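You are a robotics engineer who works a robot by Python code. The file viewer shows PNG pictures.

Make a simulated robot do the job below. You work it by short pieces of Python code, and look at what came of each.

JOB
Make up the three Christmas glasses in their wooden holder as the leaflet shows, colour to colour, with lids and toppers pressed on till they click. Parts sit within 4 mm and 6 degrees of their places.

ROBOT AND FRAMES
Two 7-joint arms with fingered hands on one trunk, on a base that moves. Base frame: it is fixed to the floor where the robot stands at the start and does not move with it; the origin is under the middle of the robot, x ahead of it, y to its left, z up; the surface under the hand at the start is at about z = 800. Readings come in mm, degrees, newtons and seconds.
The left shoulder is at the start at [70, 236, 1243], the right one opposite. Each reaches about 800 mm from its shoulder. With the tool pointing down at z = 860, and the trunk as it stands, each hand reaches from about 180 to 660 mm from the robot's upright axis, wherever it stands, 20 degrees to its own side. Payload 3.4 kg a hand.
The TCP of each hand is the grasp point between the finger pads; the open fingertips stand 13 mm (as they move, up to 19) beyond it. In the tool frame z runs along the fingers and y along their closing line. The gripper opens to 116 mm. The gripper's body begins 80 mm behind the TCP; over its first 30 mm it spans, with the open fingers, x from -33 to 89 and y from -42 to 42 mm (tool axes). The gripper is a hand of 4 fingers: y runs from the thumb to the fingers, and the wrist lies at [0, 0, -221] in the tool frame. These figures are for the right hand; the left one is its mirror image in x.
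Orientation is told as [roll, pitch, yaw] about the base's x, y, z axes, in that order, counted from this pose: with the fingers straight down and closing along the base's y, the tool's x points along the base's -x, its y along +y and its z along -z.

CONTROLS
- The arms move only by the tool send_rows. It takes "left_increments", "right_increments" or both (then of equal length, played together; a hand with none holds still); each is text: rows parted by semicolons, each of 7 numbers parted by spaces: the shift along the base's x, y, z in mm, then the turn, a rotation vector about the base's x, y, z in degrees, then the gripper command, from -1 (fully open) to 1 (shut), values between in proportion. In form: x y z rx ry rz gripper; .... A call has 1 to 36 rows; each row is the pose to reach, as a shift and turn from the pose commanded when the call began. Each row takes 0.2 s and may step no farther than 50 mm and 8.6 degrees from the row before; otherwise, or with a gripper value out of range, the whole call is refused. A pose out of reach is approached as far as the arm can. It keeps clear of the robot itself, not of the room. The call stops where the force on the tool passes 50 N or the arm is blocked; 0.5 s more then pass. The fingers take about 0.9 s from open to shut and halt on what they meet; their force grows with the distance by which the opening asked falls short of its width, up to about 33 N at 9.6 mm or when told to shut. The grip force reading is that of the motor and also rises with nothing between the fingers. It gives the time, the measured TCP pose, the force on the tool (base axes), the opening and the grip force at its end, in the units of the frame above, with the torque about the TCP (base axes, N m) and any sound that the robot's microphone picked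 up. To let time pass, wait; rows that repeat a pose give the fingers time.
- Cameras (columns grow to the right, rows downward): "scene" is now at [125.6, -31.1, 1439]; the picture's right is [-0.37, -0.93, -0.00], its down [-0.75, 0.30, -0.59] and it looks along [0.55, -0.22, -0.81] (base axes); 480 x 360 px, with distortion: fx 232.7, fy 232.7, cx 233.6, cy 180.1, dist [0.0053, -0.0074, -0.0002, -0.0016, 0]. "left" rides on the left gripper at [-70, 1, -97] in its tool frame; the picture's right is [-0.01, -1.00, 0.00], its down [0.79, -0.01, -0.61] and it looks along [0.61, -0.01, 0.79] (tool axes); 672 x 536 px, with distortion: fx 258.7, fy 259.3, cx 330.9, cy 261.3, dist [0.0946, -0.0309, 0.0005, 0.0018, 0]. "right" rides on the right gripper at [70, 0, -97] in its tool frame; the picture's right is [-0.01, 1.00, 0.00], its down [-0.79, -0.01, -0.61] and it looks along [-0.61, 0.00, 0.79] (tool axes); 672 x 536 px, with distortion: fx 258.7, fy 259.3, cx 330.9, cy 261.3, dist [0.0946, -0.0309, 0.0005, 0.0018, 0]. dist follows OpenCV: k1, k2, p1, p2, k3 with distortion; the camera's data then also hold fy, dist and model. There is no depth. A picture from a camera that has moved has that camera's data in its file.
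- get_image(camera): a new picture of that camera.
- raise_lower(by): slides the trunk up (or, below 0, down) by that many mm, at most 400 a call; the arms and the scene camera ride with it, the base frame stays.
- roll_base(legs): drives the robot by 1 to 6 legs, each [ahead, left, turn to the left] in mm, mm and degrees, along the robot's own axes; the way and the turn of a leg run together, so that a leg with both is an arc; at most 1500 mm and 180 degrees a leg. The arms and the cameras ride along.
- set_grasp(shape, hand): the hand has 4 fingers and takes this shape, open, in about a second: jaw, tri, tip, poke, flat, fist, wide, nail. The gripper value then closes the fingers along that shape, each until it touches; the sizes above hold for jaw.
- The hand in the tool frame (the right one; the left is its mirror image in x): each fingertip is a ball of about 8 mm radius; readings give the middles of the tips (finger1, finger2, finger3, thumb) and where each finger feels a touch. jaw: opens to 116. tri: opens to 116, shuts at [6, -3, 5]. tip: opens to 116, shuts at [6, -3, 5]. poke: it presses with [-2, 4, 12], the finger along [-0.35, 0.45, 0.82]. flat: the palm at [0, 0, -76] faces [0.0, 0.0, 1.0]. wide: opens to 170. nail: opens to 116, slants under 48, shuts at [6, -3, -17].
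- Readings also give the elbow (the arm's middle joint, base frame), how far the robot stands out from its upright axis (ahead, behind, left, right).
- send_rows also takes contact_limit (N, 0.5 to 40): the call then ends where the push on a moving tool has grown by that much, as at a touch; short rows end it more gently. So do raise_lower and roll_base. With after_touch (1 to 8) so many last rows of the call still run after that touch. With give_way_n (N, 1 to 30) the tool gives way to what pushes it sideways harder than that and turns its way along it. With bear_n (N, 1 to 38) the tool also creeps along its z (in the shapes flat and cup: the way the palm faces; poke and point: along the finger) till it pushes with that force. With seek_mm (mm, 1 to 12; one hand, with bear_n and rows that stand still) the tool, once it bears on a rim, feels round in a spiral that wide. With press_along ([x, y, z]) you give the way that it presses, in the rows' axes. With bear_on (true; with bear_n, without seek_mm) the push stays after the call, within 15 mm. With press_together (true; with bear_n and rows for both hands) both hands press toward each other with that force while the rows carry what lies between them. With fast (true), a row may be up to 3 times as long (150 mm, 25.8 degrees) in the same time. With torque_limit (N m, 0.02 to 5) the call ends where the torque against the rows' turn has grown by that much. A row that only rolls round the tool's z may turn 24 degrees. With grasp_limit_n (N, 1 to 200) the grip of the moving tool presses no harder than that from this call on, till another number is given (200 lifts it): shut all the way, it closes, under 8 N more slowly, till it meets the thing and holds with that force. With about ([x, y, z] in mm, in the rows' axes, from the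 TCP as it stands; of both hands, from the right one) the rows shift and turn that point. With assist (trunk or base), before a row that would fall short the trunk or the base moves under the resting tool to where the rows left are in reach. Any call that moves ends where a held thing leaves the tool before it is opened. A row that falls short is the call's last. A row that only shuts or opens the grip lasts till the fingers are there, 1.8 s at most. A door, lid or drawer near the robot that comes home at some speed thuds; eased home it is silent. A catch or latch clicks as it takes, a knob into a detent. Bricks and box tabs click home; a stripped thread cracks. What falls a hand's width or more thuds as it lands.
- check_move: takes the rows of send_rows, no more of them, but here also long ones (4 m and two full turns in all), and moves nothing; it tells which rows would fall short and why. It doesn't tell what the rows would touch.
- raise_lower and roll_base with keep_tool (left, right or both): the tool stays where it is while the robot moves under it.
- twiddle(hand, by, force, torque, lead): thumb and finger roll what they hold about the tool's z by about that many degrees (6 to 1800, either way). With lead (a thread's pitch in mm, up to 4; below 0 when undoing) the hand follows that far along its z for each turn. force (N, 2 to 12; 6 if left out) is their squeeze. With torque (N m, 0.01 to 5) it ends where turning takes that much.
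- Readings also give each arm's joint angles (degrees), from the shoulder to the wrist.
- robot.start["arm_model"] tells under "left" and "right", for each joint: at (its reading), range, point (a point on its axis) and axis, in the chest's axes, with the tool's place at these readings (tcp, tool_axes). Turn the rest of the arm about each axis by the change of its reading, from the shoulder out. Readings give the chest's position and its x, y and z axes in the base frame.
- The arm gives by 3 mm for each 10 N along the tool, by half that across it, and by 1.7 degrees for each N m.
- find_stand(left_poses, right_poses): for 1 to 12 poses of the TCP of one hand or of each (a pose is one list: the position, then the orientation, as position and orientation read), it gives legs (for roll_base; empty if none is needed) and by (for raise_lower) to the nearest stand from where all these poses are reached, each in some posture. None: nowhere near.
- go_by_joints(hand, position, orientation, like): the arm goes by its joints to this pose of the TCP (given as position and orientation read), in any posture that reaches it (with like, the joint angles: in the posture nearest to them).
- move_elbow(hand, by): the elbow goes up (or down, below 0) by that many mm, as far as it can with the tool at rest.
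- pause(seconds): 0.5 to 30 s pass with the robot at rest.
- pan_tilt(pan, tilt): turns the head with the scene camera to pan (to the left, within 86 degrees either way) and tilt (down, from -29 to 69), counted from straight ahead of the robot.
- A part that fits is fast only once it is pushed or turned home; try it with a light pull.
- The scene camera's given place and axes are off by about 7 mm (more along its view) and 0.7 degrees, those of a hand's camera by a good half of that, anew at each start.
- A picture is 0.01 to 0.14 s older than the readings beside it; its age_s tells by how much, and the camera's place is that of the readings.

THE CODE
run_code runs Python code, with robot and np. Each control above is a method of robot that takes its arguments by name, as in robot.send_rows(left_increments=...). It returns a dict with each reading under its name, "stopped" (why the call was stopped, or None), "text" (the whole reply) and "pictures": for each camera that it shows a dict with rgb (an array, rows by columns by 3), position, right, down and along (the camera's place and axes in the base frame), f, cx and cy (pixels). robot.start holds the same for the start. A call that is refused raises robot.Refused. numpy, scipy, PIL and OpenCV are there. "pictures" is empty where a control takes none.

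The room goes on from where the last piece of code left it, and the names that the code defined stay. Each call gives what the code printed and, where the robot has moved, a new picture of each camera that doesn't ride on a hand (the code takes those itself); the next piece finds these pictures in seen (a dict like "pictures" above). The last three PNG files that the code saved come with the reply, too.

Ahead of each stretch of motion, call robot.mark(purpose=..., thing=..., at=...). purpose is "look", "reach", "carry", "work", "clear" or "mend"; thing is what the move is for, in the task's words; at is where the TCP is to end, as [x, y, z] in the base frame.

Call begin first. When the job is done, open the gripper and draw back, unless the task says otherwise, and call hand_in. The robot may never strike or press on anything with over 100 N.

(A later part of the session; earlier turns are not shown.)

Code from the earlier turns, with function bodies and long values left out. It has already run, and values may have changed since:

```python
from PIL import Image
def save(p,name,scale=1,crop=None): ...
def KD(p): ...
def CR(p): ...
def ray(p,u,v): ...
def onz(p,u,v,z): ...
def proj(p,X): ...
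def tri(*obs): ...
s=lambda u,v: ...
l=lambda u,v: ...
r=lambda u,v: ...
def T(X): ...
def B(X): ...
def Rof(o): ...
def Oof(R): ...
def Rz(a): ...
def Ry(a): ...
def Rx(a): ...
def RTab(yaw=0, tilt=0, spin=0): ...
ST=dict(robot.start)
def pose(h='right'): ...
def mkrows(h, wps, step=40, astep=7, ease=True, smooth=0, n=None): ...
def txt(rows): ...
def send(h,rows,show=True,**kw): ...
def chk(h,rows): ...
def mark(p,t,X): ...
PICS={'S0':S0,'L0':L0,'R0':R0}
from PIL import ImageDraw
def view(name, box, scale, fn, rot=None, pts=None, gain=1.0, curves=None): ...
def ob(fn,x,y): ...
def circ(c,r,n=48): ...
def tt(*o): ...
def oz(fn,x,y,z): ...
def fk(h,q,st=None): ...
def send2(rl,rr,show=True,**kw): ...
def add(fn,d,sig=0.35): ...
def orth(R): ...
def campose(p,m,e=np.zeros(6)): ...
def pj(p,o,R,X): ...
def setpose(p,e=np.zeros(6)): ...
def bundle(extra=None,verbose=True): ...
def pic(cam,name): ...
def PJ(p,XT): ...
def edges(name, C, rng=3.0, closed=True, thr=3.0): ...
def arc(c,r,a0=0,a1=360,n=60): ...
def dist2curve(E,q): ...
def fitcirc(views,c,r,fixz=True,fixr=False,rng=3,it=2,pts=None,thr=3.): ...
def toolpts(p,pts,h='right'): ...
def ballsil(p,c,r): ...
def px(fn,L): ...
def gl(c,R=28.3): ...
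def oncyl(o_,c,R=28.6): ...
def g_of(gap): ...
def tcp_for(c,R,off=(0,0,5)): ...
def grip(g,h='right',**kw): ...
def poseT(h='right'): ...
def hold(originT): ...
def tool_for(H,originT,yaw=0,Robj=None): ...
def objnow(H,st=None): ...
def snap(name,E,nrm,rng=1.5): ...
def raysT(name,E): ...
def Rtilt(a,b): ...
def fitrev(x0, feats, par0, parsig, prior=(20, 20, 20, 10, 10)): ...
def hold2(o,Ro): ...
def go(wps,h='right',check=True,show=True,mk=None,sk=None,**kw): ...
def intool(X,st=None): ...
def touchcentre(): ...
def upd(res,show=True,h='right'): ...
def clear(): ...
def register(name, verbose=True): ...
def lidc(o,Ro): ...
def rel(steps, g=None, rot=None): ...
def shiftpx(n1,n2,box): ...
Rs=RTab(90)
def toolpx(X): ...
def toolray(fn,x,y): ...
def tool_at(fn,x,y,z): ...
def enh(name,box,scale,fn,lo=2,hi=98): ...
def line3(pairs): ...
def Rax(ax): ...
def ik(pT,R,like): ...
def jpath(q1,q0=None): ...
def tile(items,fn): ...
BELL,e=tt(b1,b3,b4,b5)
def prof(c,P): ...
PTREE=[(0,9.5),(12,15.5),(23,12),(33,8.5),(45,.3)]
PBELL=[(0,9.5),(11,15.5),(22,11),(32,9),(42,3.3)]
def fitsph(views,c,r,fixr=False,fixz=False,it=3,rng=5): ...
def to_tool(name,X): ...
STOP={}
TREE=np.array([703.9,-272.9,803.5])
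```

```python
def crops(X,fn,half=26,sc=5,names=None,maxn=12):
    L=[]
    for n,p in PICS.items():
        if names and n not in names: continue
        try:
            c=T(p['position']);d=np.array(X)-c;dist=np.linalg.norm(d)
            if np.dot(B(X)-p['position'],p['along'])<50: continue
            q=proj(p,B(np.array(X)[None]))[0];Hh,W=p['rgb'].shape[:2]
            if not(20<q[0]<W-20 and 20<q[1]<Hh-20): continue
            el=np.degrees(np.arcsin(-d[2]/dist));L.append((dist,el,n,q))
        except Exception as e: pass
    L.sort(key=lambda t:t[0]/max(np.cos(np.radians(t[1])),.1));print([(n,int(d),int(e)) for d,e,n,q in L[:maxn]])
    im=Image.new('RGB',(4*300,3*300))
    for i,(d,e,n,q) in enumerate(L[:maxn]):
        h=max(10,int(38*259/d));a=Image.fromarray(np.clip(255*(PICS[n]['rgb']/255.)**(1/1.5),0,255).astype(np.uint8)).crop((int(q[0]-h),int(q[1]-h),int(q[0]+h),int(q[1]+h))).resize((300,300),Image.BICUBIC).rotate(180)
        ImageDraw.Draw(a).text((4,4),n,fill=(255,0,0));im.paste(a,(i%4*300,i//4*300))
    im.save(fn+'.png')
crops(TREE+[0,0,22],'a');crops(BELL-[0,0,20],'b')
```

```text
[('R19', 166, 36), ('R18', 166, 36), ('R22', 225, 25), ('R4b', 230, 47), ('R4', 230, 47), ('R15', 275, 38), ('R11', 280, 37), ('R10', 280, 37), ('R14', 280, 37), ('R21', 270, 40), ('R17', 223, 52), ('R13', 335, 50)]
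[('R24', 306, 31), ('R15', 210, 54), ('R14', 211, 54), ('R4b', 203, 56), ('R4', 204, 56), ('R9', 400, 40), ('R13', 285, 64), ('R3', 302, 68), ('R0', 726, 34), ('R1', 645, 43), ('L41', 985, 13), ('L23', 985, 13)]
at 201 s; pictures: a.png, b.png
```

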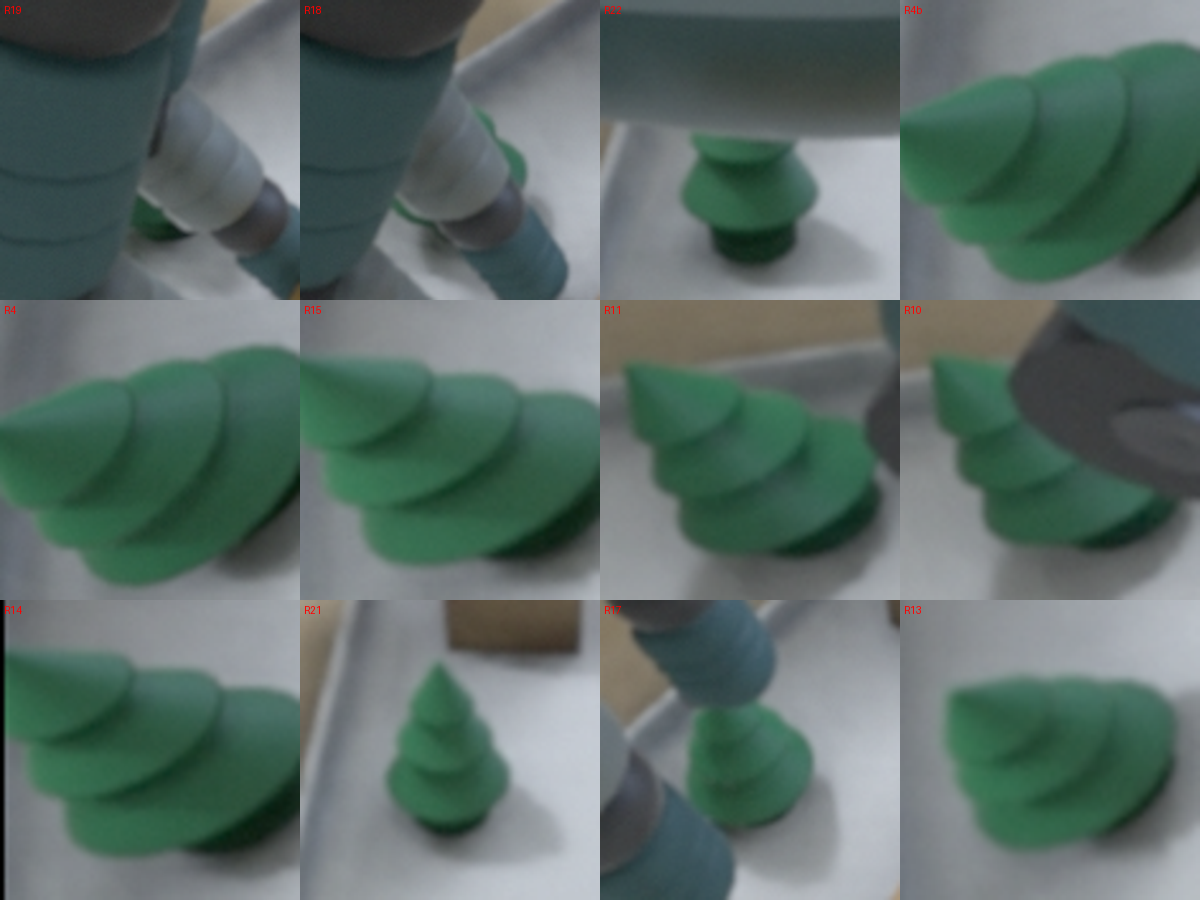

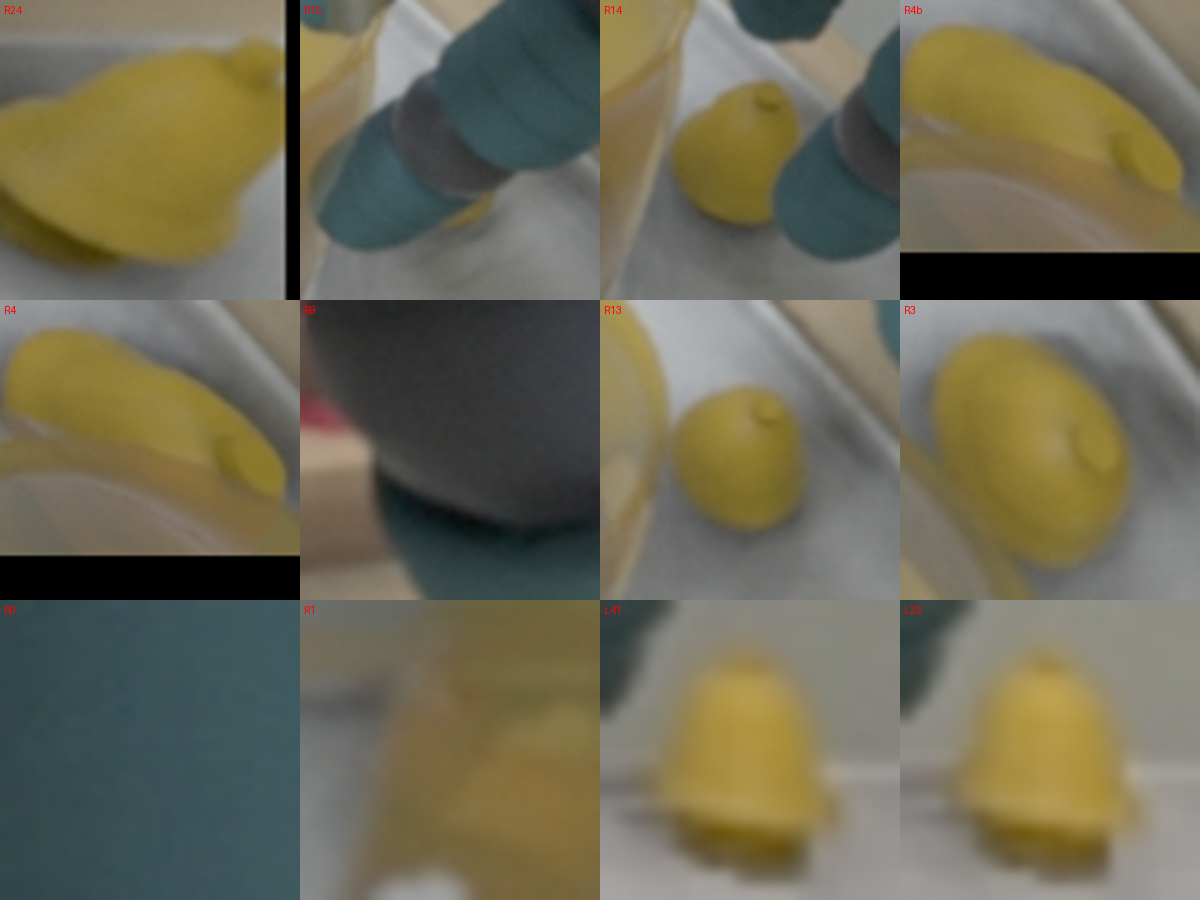

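```python
TREE=np.array([703.9,-271.6,803.5])
tg=tcp_for(TREE+[0,0,20.5],Rs,(19.2,0,4.3));print(tg)
go([(tg+[0,0,30],Rs,g_of(37)),(tg,Rs,g_of(37))],step=18,smooth=0.3,mk=('reach','green tree topper'))
clear()
pic('right','R54');view('R54',(250,250,430,400),6,'a',gain=1.5,curves=prof(TREE,PTREE))
print(intool(TREE+[0,0,20.5]),ST['right_fingertips'])
```

```text
[ 703.9 -252.4  828.3]
t 202.7 stopped: None
  right T [ 704.3 -249.7  828.7] ori [0.2, 0.0, 68.7] F [-0.3, -1.0, 0.0] Tq [-0.01, -0.01, 0.01] gap 37.0 grip 0.0
  joints [75.6, 127.3, -123.1, 98.4, -85.9, 44.7, 48.8] elbowT [ 539. -398. 1266.]
   right joints allow a turn about the tool's z of : [120.0, -220.0]
  axis to leaflet top (upper arm, forearm, hand) [195. 132. 179.]
[21.86  0.4   4.7 ] [[18.5, 25.7, 5.4], [-18.9, 27.1, 4.5], [-18.7, -25.8, 4.0], [19.1, -26.3, 3.7]]
at 203 s; pictures: scene, a.png
```

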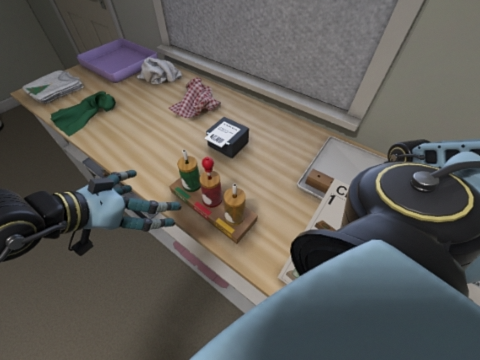

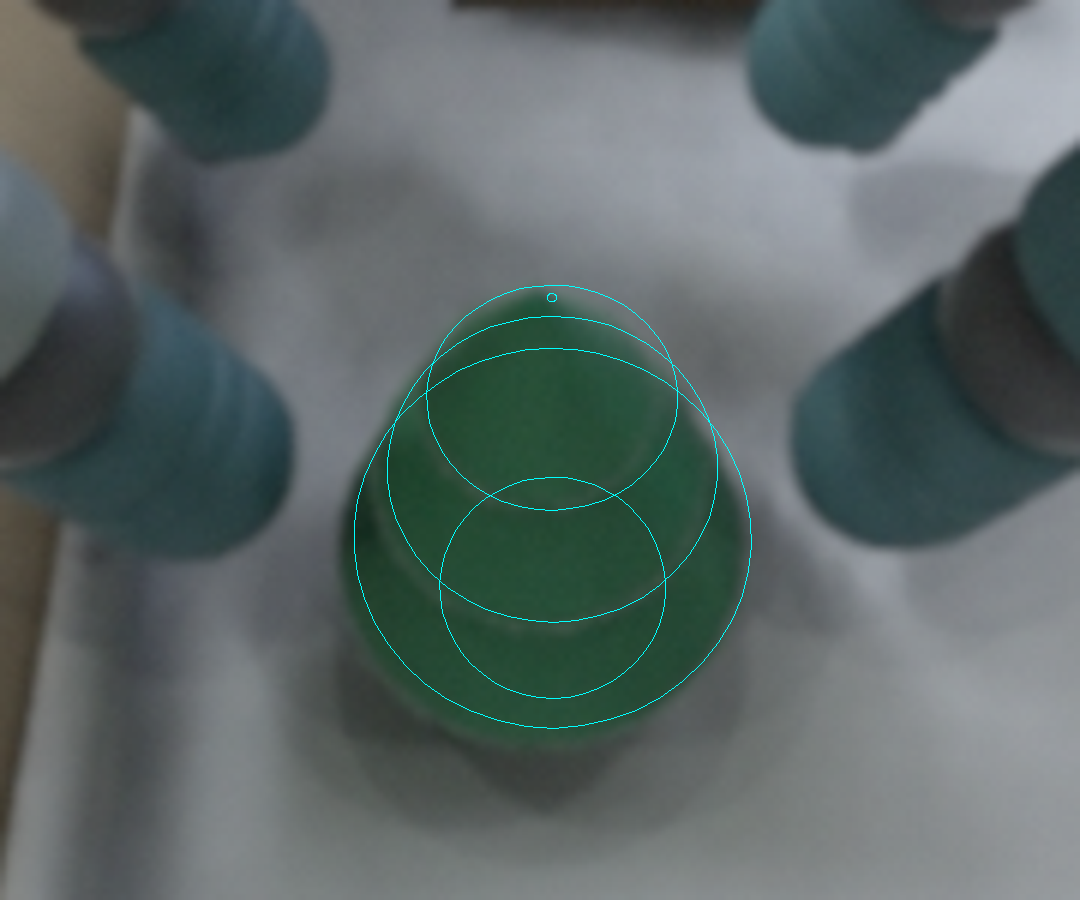

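```python
E1=px('a',[(340,545),(348,610),(380,675),(440,725),(500,745),(545,748),(600,743),(660,715),(715,665),(742,600),(747,545)])
E2=px('a',[(376,500),(400,560),(450,605),(520,628),(570,627),(640,597),(690,545),(706,480)])
tip=px('a',[(545,292)])
x=fitrev([*TREE,0,0],[('c',E1,lambda p:(12,p[0])),('c',E2,lambda p:(p[1],p[2])),('p',tip,lambda p:p[3])],[15.5,23,12.3,45.4],[1,1.5,1,1],prior=(10,10,.8,.05,.05))
print(to_tool('R54',x[:3]+[0,0,20.5]))
# fingertip balls, as seen
p,R=poseT()
tips=[p+R@np.array(t) for t in ST['right_fingertips']]
def ball(c,r=8):
    o=T(PICS['R54']['position']);d=(c-o)/np.linalg.norm(c-o);e1=np.cross(d,[1,0,0]);e1/=np.linalg.norm(e1);e2=np.cross(d,e1);t=np.linspace(0,2*np.pi,50)[:,None]
    return c+r*(np.cos(t)*e1+np.sin(t)*e2)
view('R54',(250,250,430,400),6,'b',gain=1.5,curves=[ball(t) for t in tips]+prof(x,PTREE))
```

```text
fit [ 703.15 -272.83  803.74   -0.      0.     15.84   24.36   11.86   47.3 ] sd [0.07 0.39 0.82 0.05 0.05 0.16 0.55 0.15 0.46] rms 0.3
[22.21  0.06  3.69]
at 203 s; pictures: b.png
```

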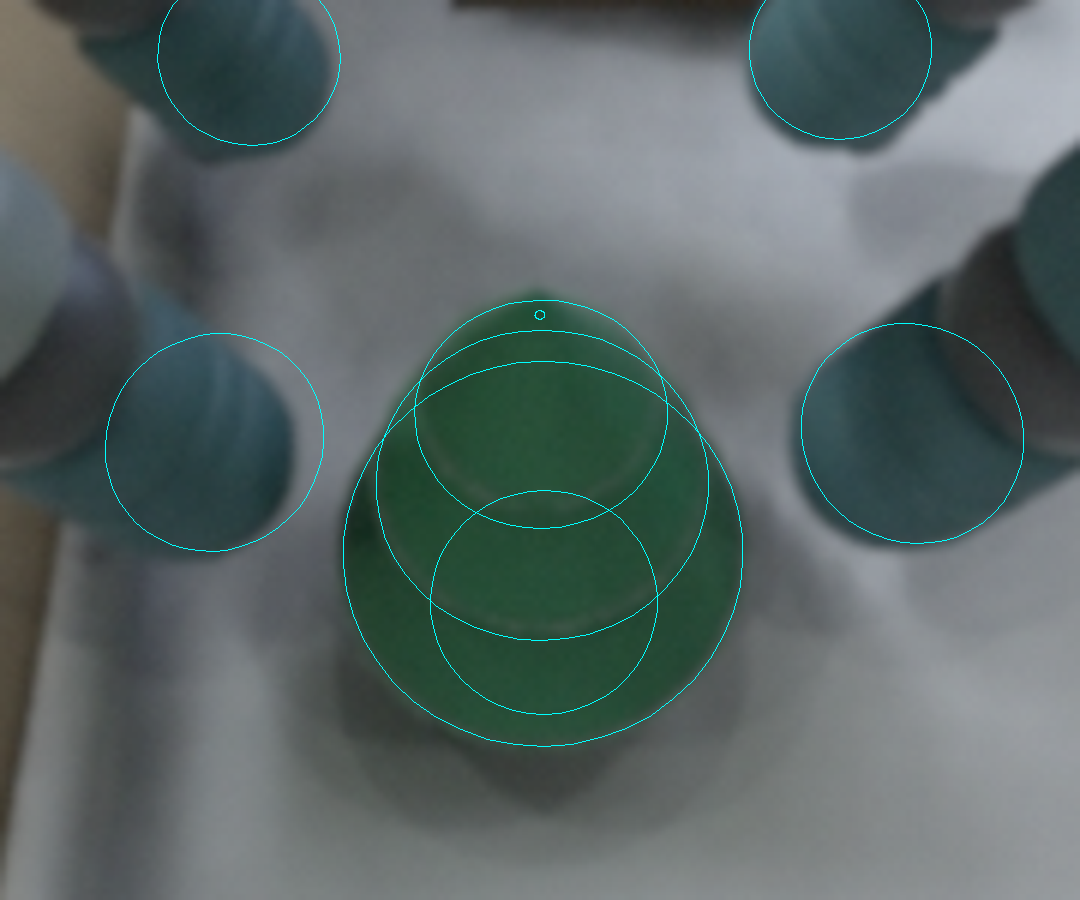

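```python
TREE=x[:3].copy();p,R=poseT();d=np.array([0,-3.0,0])
mark('reach','green tree topper',p+d)
send('right',np.array([np.r_[B(d),0,0,0,g_of(37)],np.r_[B(d),0,0,0,g_of(37)],np.r_[B(d),0,0,0,1]]),grasp_limit_n=10)
print(ST['right_fingertips'],ST.get('right_touch'))
pic('right','R55');view('R55',(250,250,430,400),6,'a',gain=1.5,curves=prof(TREE,PTREE))
```

```text
t 204.4 stopped: None
  right T [ 704.  -254.7  827.6] ori [0.1, 0.0, 68.7] F [-0.6, 0.4, 1.9] Tq [0.02, -0.01, 0.01] gap 19.7 grip 0.0
  joints [75.5, 127.7, -123.3, 98.4, -85.7, 44.5, 48.3] elbowT [ 539. -396. 1264.]
   left_mean force : [0.07, 0.3, -0.1]
   right_mean force : [0.05, 0.02, 0.31]
   right_touch : [[18.8, 12.0, 8.7], None, None, [19.2, -15.0, 8.7]]
   right joints allow a turn about the tool's z of : [120.0, -220.0]
[[19.1, 19.0, 5.5], [-19.2, 11.9, 5.1], [-18.9, -14.4, 4.2], [18.8, -21.1, 4.4]] [[18.8, 12.0, 8.7], None, None, [19.2, -15.0, 8.7]]
at 204 s; pictures: scene, a.png
```

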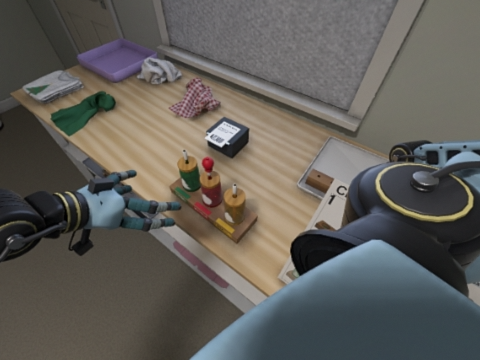

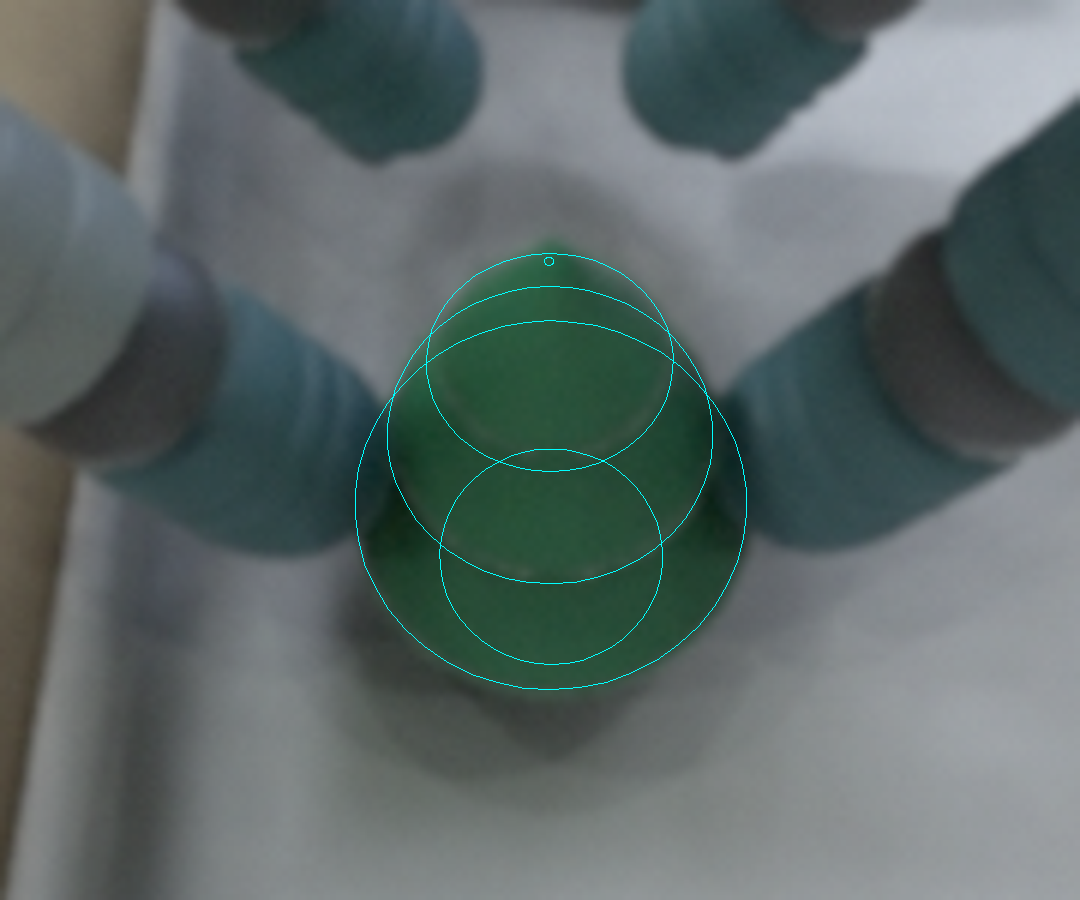

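```python
grip(1)
print(ST['right_fingertips'],ST.get('right_touch'))
pic('right','R56');view('R56',(250,250,430,400),6,'a',gain=1.5,curves=prof(TREE,PTREE))
print(shiftpx('R55','R56',(325,310,360,360)))
```

```text
t 205.2 stopped: None
  right T [ 703.9 -254.9  827.6] ori [0.1, 0.0, 68.7] F [0.7, 0.6, 0.2] Tq [-0.02, -0.02, 0.02] gap 14.7 grip 5.3
  joints [75.5, 127.7, -123.3, 98.4, -85.7, 44.5, 48.3] elbowT [ 539. -396. 1264.]
   left_mean force : [-0.17, 0.2, -0.14]
   right_mean force : [0.26, 0.5, 1.06]
   right_touch : [[17.9, 11.9, 8.2], None, None, [18.6, -13.8, 7.9]]
   right joints allow a turn about the tool's z of : [120.0, -220.0]
[[19.2, 16.5, 3.2], [-19.1, 5.2, 3.8], [-18.0, -7.0, 4.9], [19.0, -19.0, 4.3]] [[17.9, 11.9, 8.2], None, None, [18.6, -13.8, 7.9]]
(np.float64(0.1999999999999993), np.float64(0.0), 0.87)
at 205 s; pictures: scene, a.png
```

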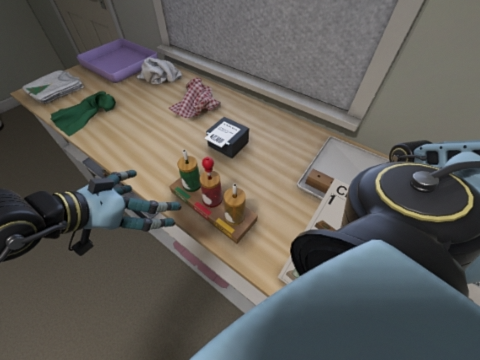

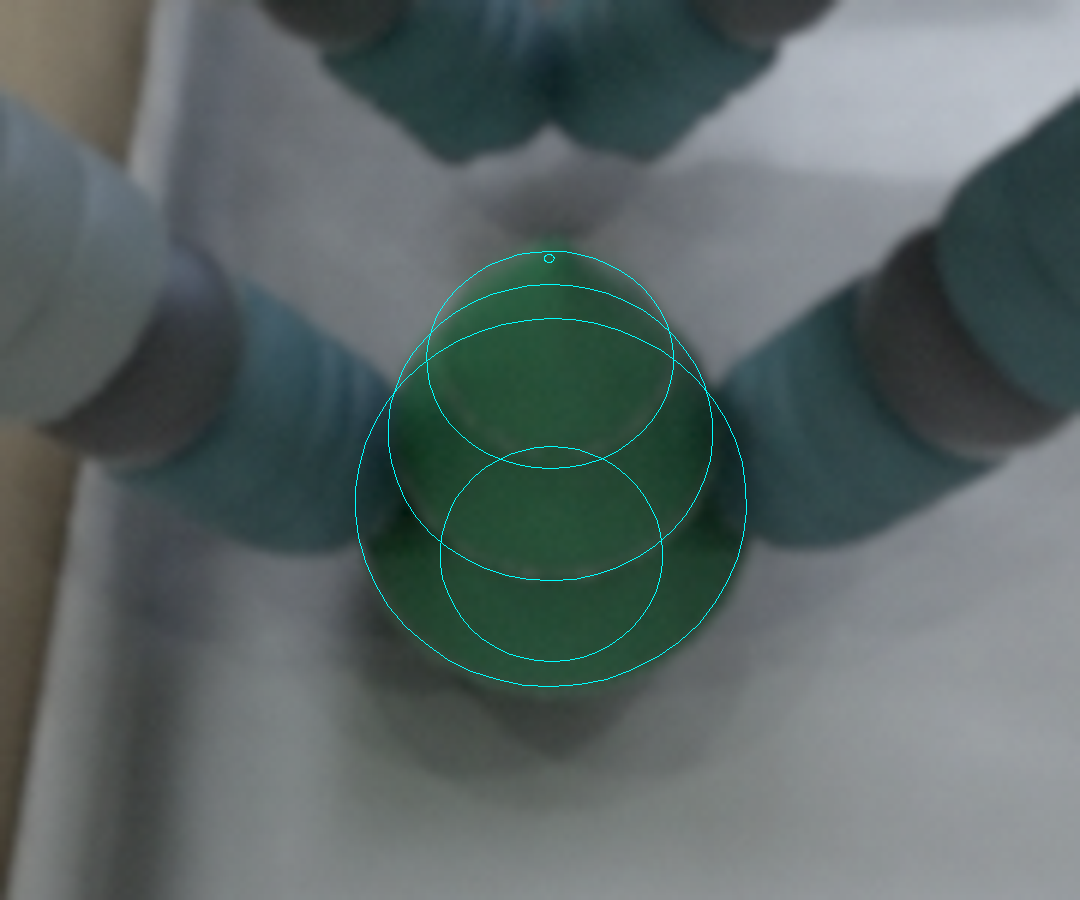

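```python
p,R=poseT()
go([(p+[0,0,35],None,1)],step=14,mk=('carry','green tree topper'))
print(ST['right_fingertips'],ST.get('right_touch'))
pic('right','R57');view('R57',(250,250,430,400),6,'a',gain=1.5)
print(shiftpx('R56','R57',(325,310,360,360)))
```

```text
t 206.5 stopped: None
  right T [ 702.5 -254.8  863. ] ori [0.1, 0.0, 68.7] F [-0.5, -0.2, 0.1] Tq [0.0, 0.0, 0.01] gap 12.6 grip 10.2
  joints [72.7, 132.4, -116.2, 102.7, -85.4, 49.6, 48.0] elbowT [ 526. -407. 1276.]
   right_touch : [[18.8, 10.8, 5.4], None, None, [19.7, -13.1, 4.9]]
   right joints allow a turn about the tool's z of : [120.0, -220.0]
[[18.7, 15.7, 4.3], [-18.9, 4.3, 3.8], [-18.0, -7.0, 4.9], [18.9, -16.7, 3.7]] [[18.8, 10.8, 5.4], None, None, [19.7, -13.1, 4.9]]
(np.float64(-0.40000000000000036), np.float64(1.0), 0.81)
at 206 s; pictures: scene, a.png
```

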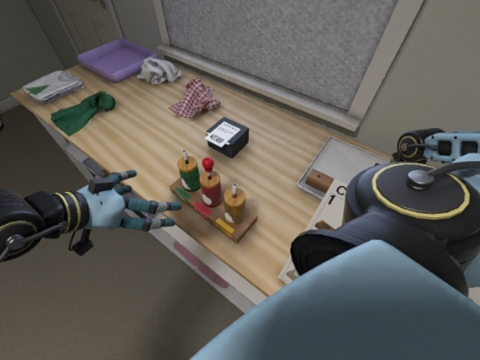

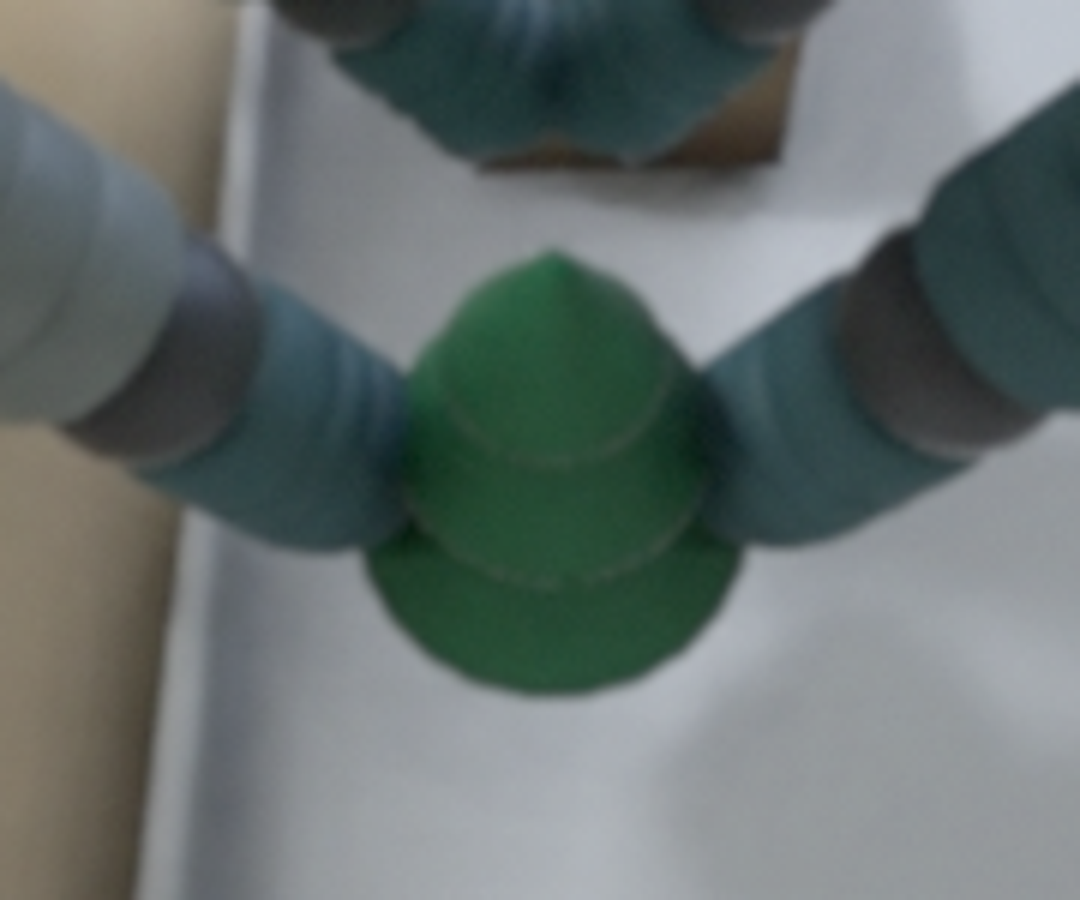

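```python
p,R=poseT();H=(np.array([19.2,0.1,25.2]),R.T.copy())
tp,Rp=tool_for(H,np.array(STOP['g'])+[0,0,12],0);print(tp,Oof(Rp))
go([((706,-250,925),Rp),((720,-30,1040),Rp),((540,tp[1],1055),Rp),(tp+[22,0,16],Rp),(tp,Rp)],step=36,smooth=1.0,mk=('carry','green tree topper'))
clear();print(ST.get('right_touch'))
pic('right','R58');pic('left','L45');register('L45');register('R58')
view('R58',(250,250,430,420),5,'a',gain=1.5)
view('L45',(215,230,305,370),7,'b',rot=True,gain=1.3)
```

```text
[ 439.31  240.71 1022.79] [ 0.1  0.  68.7]
t 211.4 stopped: None
  right T [ 441.1  242.5 1024.5] ori [0.1, 0.0, 68.7] F [-0.5, -0.1, -0.2] Tq [0.0, 0.02, 0.0] gap 12.2 grip 10.1
  joints [74.8, 47.4, -67.4, 82.6, -101.9, 99.4, 114.3] elbowT [ 540.  -47. 1198.]
   right_touch : [[18.7, 10.8, 5.1], None, None, [18.3, -12.9, 4.6]]
   right joints allow a turn about the tool's z of : [60.0, -280.0]
  axis to leaflet top (upper arm, forearm, hand) [160. 168. 393.]
[[18.7, 10.8, 5.1], None, None, [18.3, -12.9, 4.6]]
reg L45 [ 0.03 -0.08  0.73  0.06 -0.06 -0.06]
reg R58 [-1.12 -0.73  0.34 -0.   -0.02 -0.03]
at 211 s; pictures: scene, a.png, b.png
```

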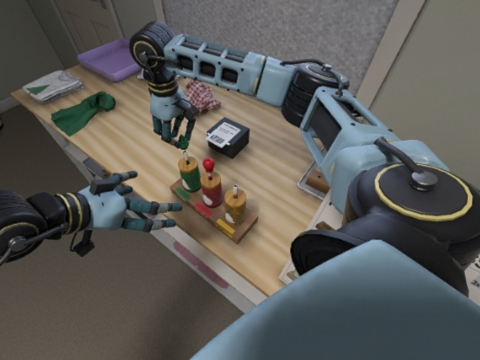

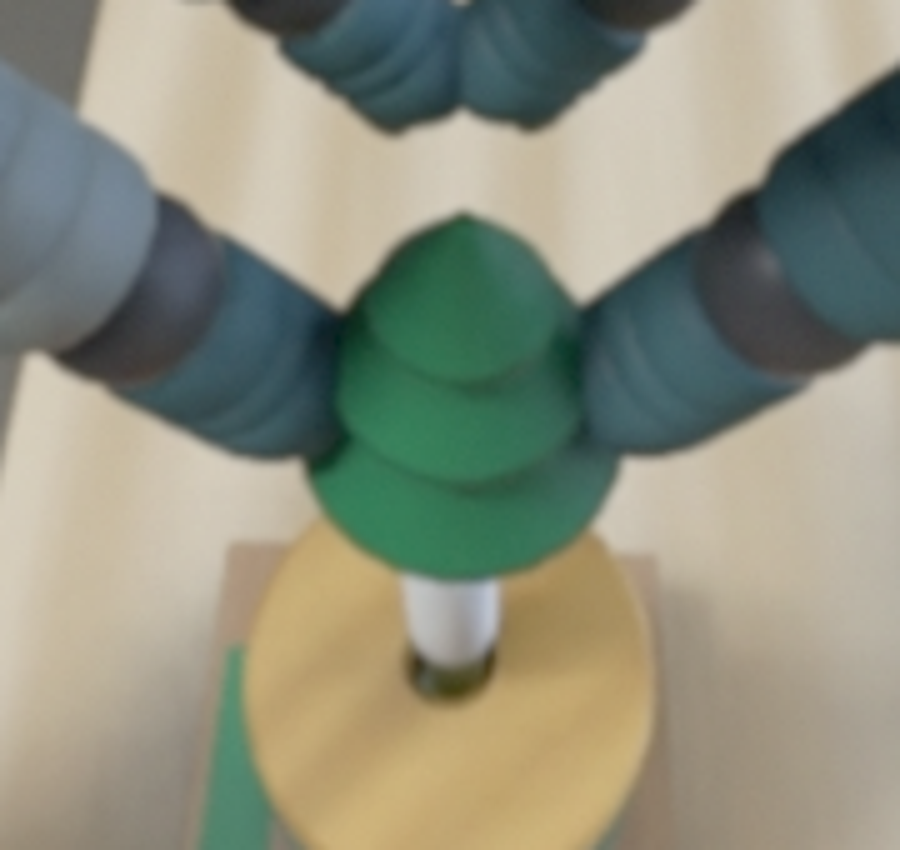

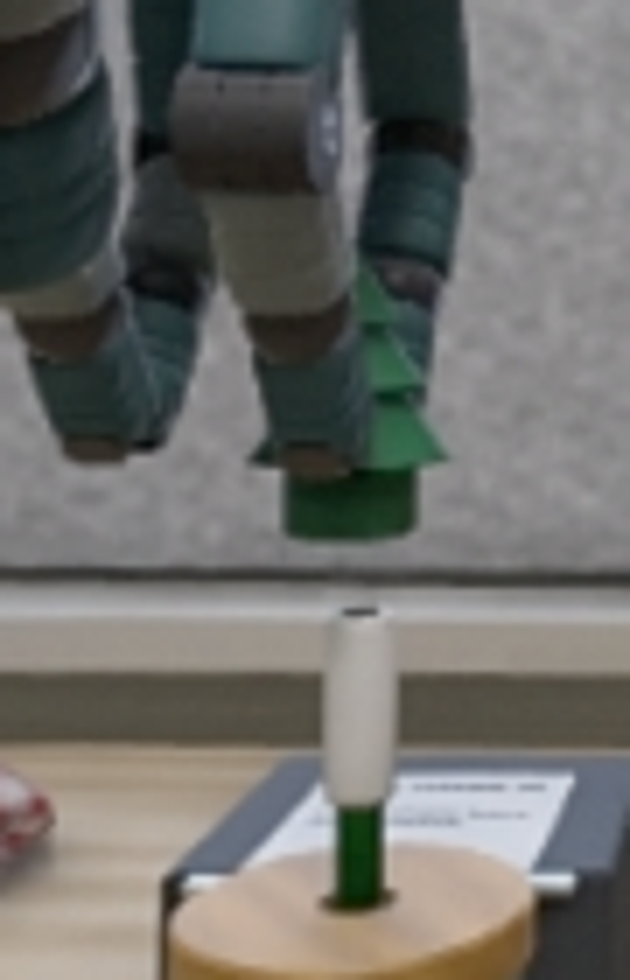

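```python
view('L45',(243,262,290,352),13,'b',rot=True,gain=1.4)
view('R58',(300,285,385,400),9,'a',gain=1.3)
```

```text
at 211 s; pictures: b.png, a.png
```

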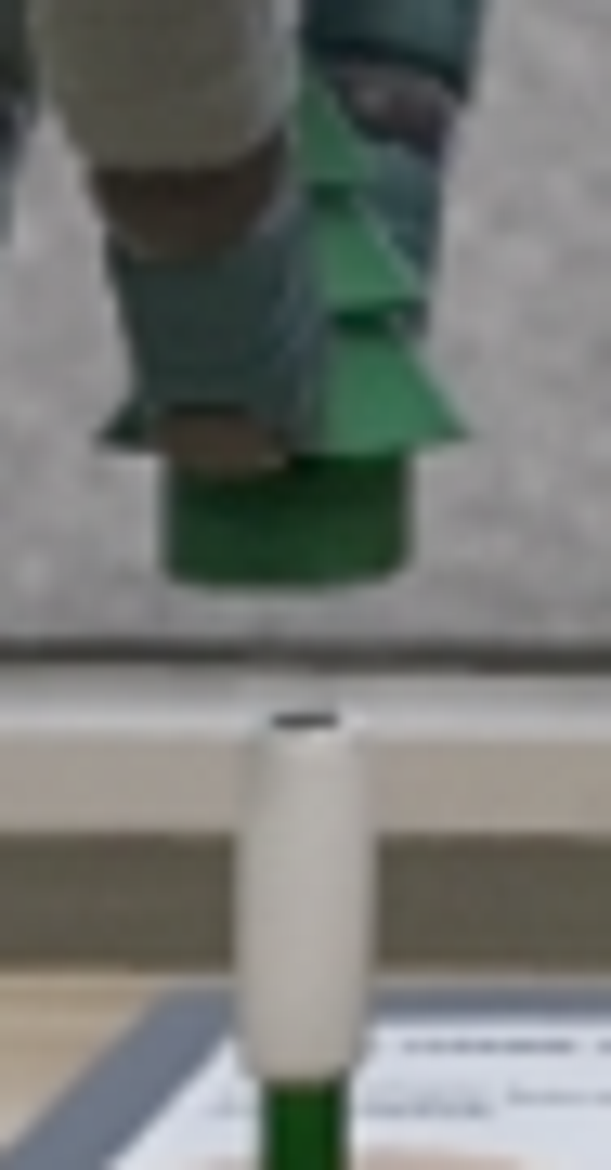

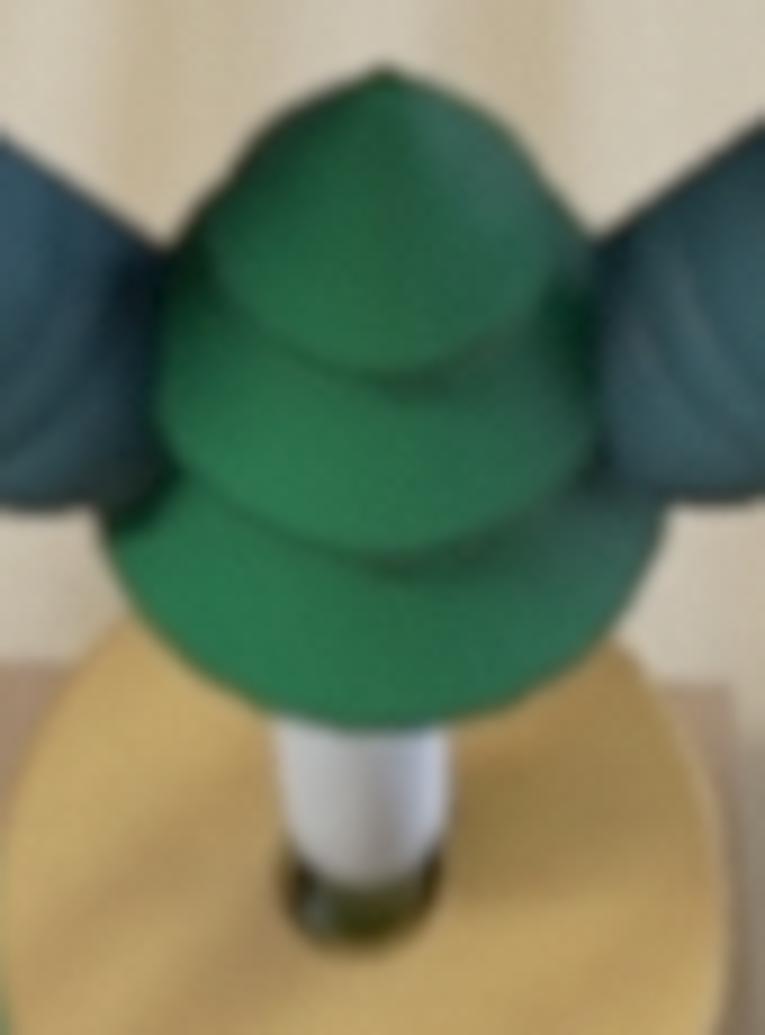

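```python
Ls=px('b',[(163,480),(162,520),(162,555),(412,480),(412,520),(411,550)])
Lm=px('b',[(180,581),(230,588),(290,589),(350,585),(395,574)])
Lr=px('b',[(92,440),(130,448),(330,456),(400,451),(445,444),(474,435)])
R1=px('a',[(98,520),(115,580),(165,645),(240,700),(320,725),(380,729),(440,724),(520,700),(600,650),(650,580),(668,520)])
R2=px('a',[(160,400),(190,465),(250,515),(320,545),(380,553),(450,545),(520,515),(575,460),(598,400)])
Rt=px('a',[(385,62)])
o,_=objnow(H)
xt=fitrev([*o,0,0],[('s',Ls,lambda p:p[4]),('c',Lm,lambda p:(0,p[4])),('c',Lr,lambda p:(p[5],p[0])),('c',R1,lambda p:(p[5],p[0])),('c',R2,lambda p:(p[1],p[2])),('p',Rt,lambda p:p[3])],[15.8,24.3,11.9,47.3,9.7,12],[.3,.7,.3,.7,.3,.7])
Ss=px('b',[(237,850),(236,900),(236,960),(238,1010),(376,850),(376,900),(375,960),(372,1010)])
Sg=px('b',[(264,1110),(265,1150),(348,1110),(348,1150)])
St=px('b',[(305,719)])
Sr=px('a',[(277,740),(280,790),(452,745),(450,795)])
xs=fitrev([*STOP['g'],0,0],[('s',Ss,lambda p:p[0]),('s',Sg,lambda p:p[1]),('p',St,lambda p:0),('s',Sr,lambda p:p[0])],[5.6,3.4],[.3,.3],prior=(3,3,3,.6,.6))
print('straw - socket',xs[:3]-xt[:3],o)
```

```text
fit [441.51 224.35 998.18  -0.55   0.    15.45  24.02  11.37  47.19  10.12  12.01] sd [0.14 0.25 0.   0.64 0.31 0.12 0.52 0.16 0.54 0.22 0.25] rms 0.32
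fit [440.36 221.94 985.29  -0.36  -0.08   5.75   3.44] sd [0.19 0.24 0.45 0.5  0.52 0.08 0.19] rms 0.12
straw - socket [ -1.15  -2.41 -12.89] [441.03 223.28 999.3 ]
at 211 s; pictures: none, as the robot has not moved
```

```python
p,R=poseT();d=np.array([-1.15,-2.3,0])
mark('carry','green tree topper',p+d+[0,0,-10])
send('right',rel([d+[0,0,-4],d+[0,0,-10]]))
pic('right','R59');pic('left','L46');register('L46');register('R59')
view('L46',(243,262,290,352),13,'b',rot=True,gain=1.4)
view('R59',(300,285,385,420),8,'a',gain=1.3)
print(shiftpx('L45','L46',(252,297,280,311)),shiftpx('L45','L46',(258,325,275,350)))
```

```text
t 212.3 stopped: None
  right T [ 439.5  240.1 1012.5] ori [0.1, 0.0, 68.7] F [-1.1, 0.9, -0.2] Tq [0.02, -0.04, 0.02] gap 12.2 grip 10.0
  joints [73.5, 47.9, -67.8, 83.4, -102.3, 98.1, 114.7] elbowT [ 539.  -50. 1196.]
   right_touch : [[18.4, 10.7, 4.3], None, None, [18.3, -12.9, 4.7]]
   right joints allow a turn about the tool's z of : [60.0, -280.0]
reg L46 [-0.01 -0.11  0.7   0.05 -0.08 -0.04]
reg R59 [-0.32 -0.05 -0.04  0.02 -0.07 -0.01]
(np.float64(2.0), np.float64(8.0), 0.62) (np.float64(0.1999999999999993), np.float64(0.0), 0.94)
at 212 s; pictures: scene, b.png, a.png
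```

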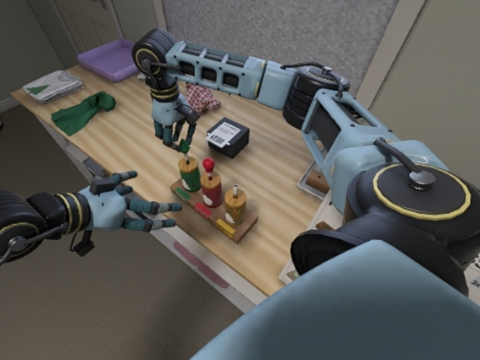

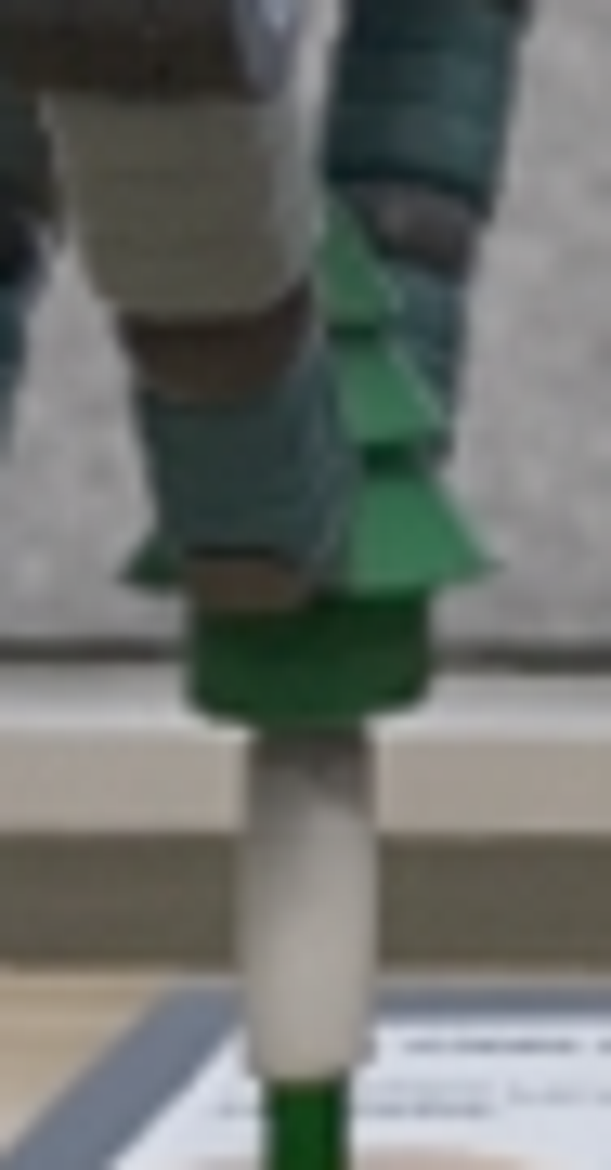

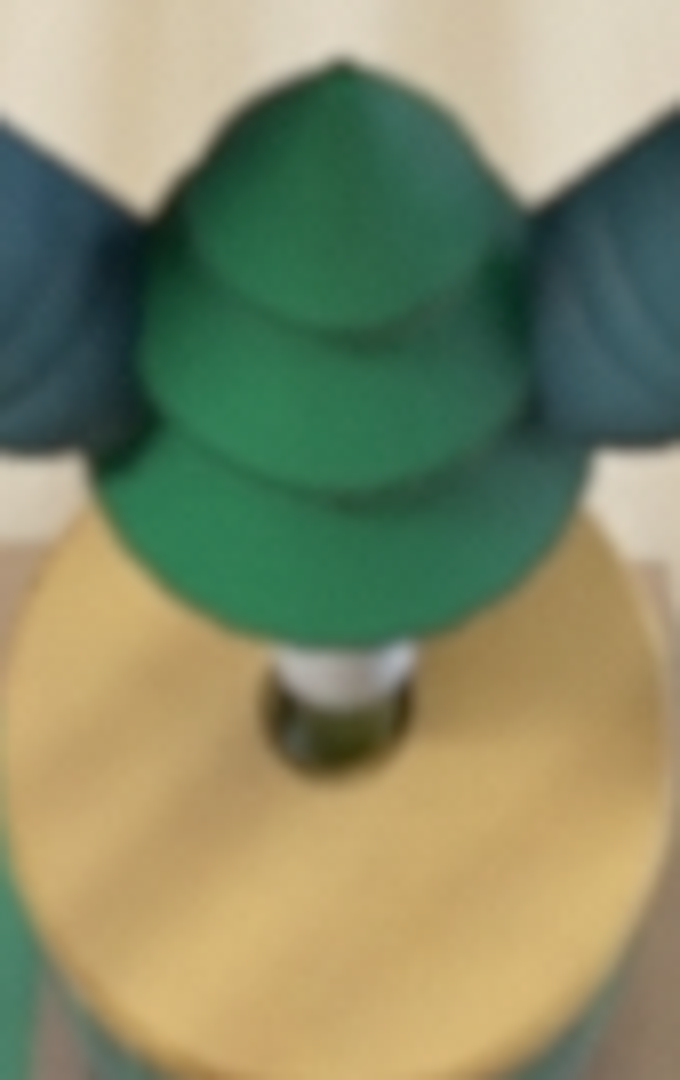

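```python
p,R=poseT();mark('work','green tree topper',p+[0,0,-15])
send('right',rel([(0,0,-z) for z in(3,6,9,11,13,14.5,16,17.5,19,20.5)]),contact_limit=7)
pic('right','R60');pic('left','L47')
view('L47',(243,272,290,362),13,'b',rot=True,gain=1.4)
view('R60',(300,285,385,420),8,'a',gain=1.3)
```

```text
t 214.7 stopped: stopped in row 10 (right hand): the force on the tool changed by as much as was asked; the commanded pose now lies on the row's line, as far along as the tool got
  right T [438.5 240.6 998.8] ori [-0.1, 0.0, 68.6] F [-0.9, 0.4, 3.5] Tq [-0.05, -0.01, 0.02] gap 12.2 grip 10.2
  joints [72.3, 47.6, -68.3, 82.9, -103.0, 96.6, 114.5] elbowT [ 537.  -50. 1191.]
   right_touch : [[17.4, 11.9, 3.5], None, None, [18.8, -12.9, 4.8]]
   right joints allow a turn about the tool's z of : [60.0, -280.0]
   heard : snap
   stopped in row 10 (right hand) : the force on the tool changed by as much as was asked; the commanded pose now lies on the row's line, as far along as the tool got
at 215 s; pictures: scene, b.png, a.png
```

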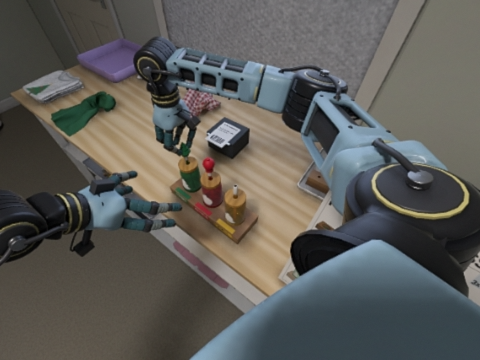

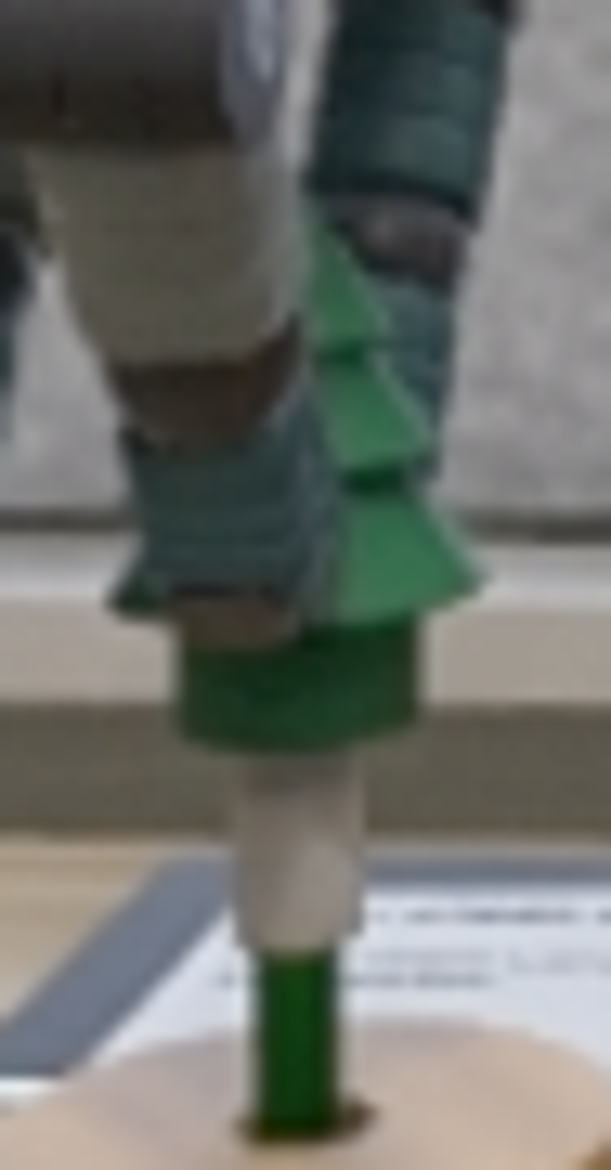

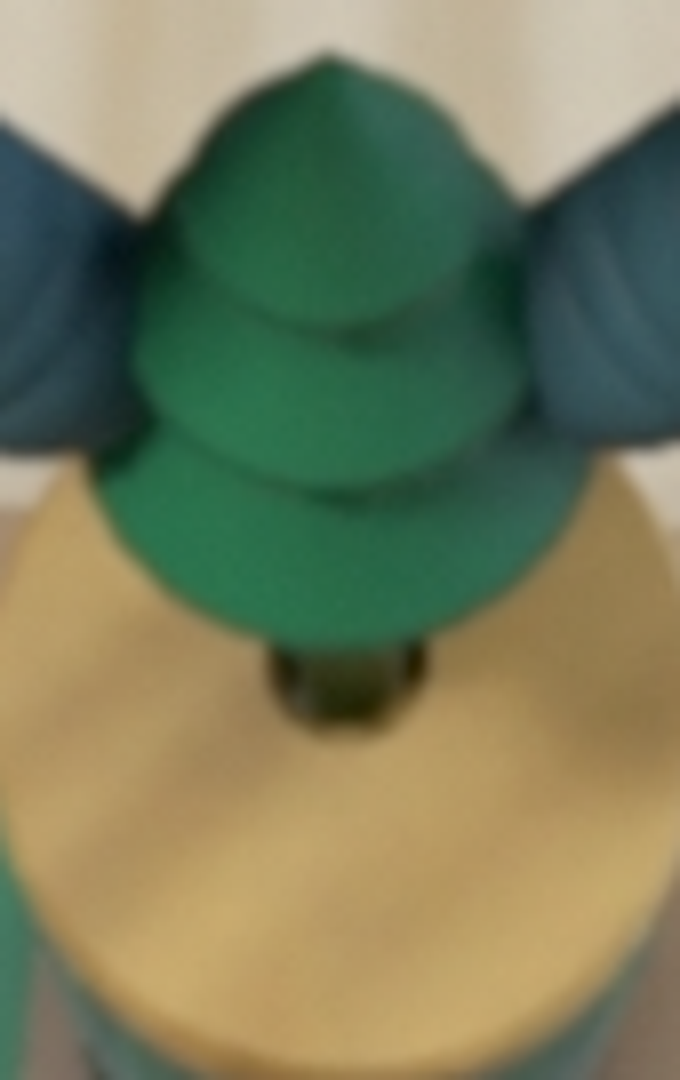

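```python
p,R=poseT();mark('work','green tree topper',p+[0,0,5])
send('right',rel([(0.6,-0.3,2.5),(0.8,-0.5,5)]))
pic('left','L48');view('L48',(243,272,290,362),13,'b',rot=True,gain=1.4)
print('sleeve edge',shiftpx('L47','L48',(260,339,272,350)),'socket',shiftpx('L47','L48',(257,322,275,334)))
```

```text
t 215.5 stopped: None
  right T [ 439.6  238.7 1002.8] ori [0.0, -0.1, 68.6] F [-0.5, 0.2, -0.6] Tq [0.03, -0.01, 0.0] gap 12.2 grip 10.2
  joints [72.4, 48.1, -68.0, 83.6, -102.7, 96.9, 114.6] elbowT [ 540.  -49. 1194.]
   right_touch : [[17.9, 11.4, 4.3], None, None, [18.3, -12.9, 4.9]]
   right joints allow a turn about the tool's z of : [60.0, -280.0]
sleeve edge (np.float64(1.5999999999999996), np.float64(-2.4000000000000004), 0.93) socket (np.float64(1.4000000000000004), np.float64(-3.0), 0.96)
at 215 s; pictures: scene, b.png
```

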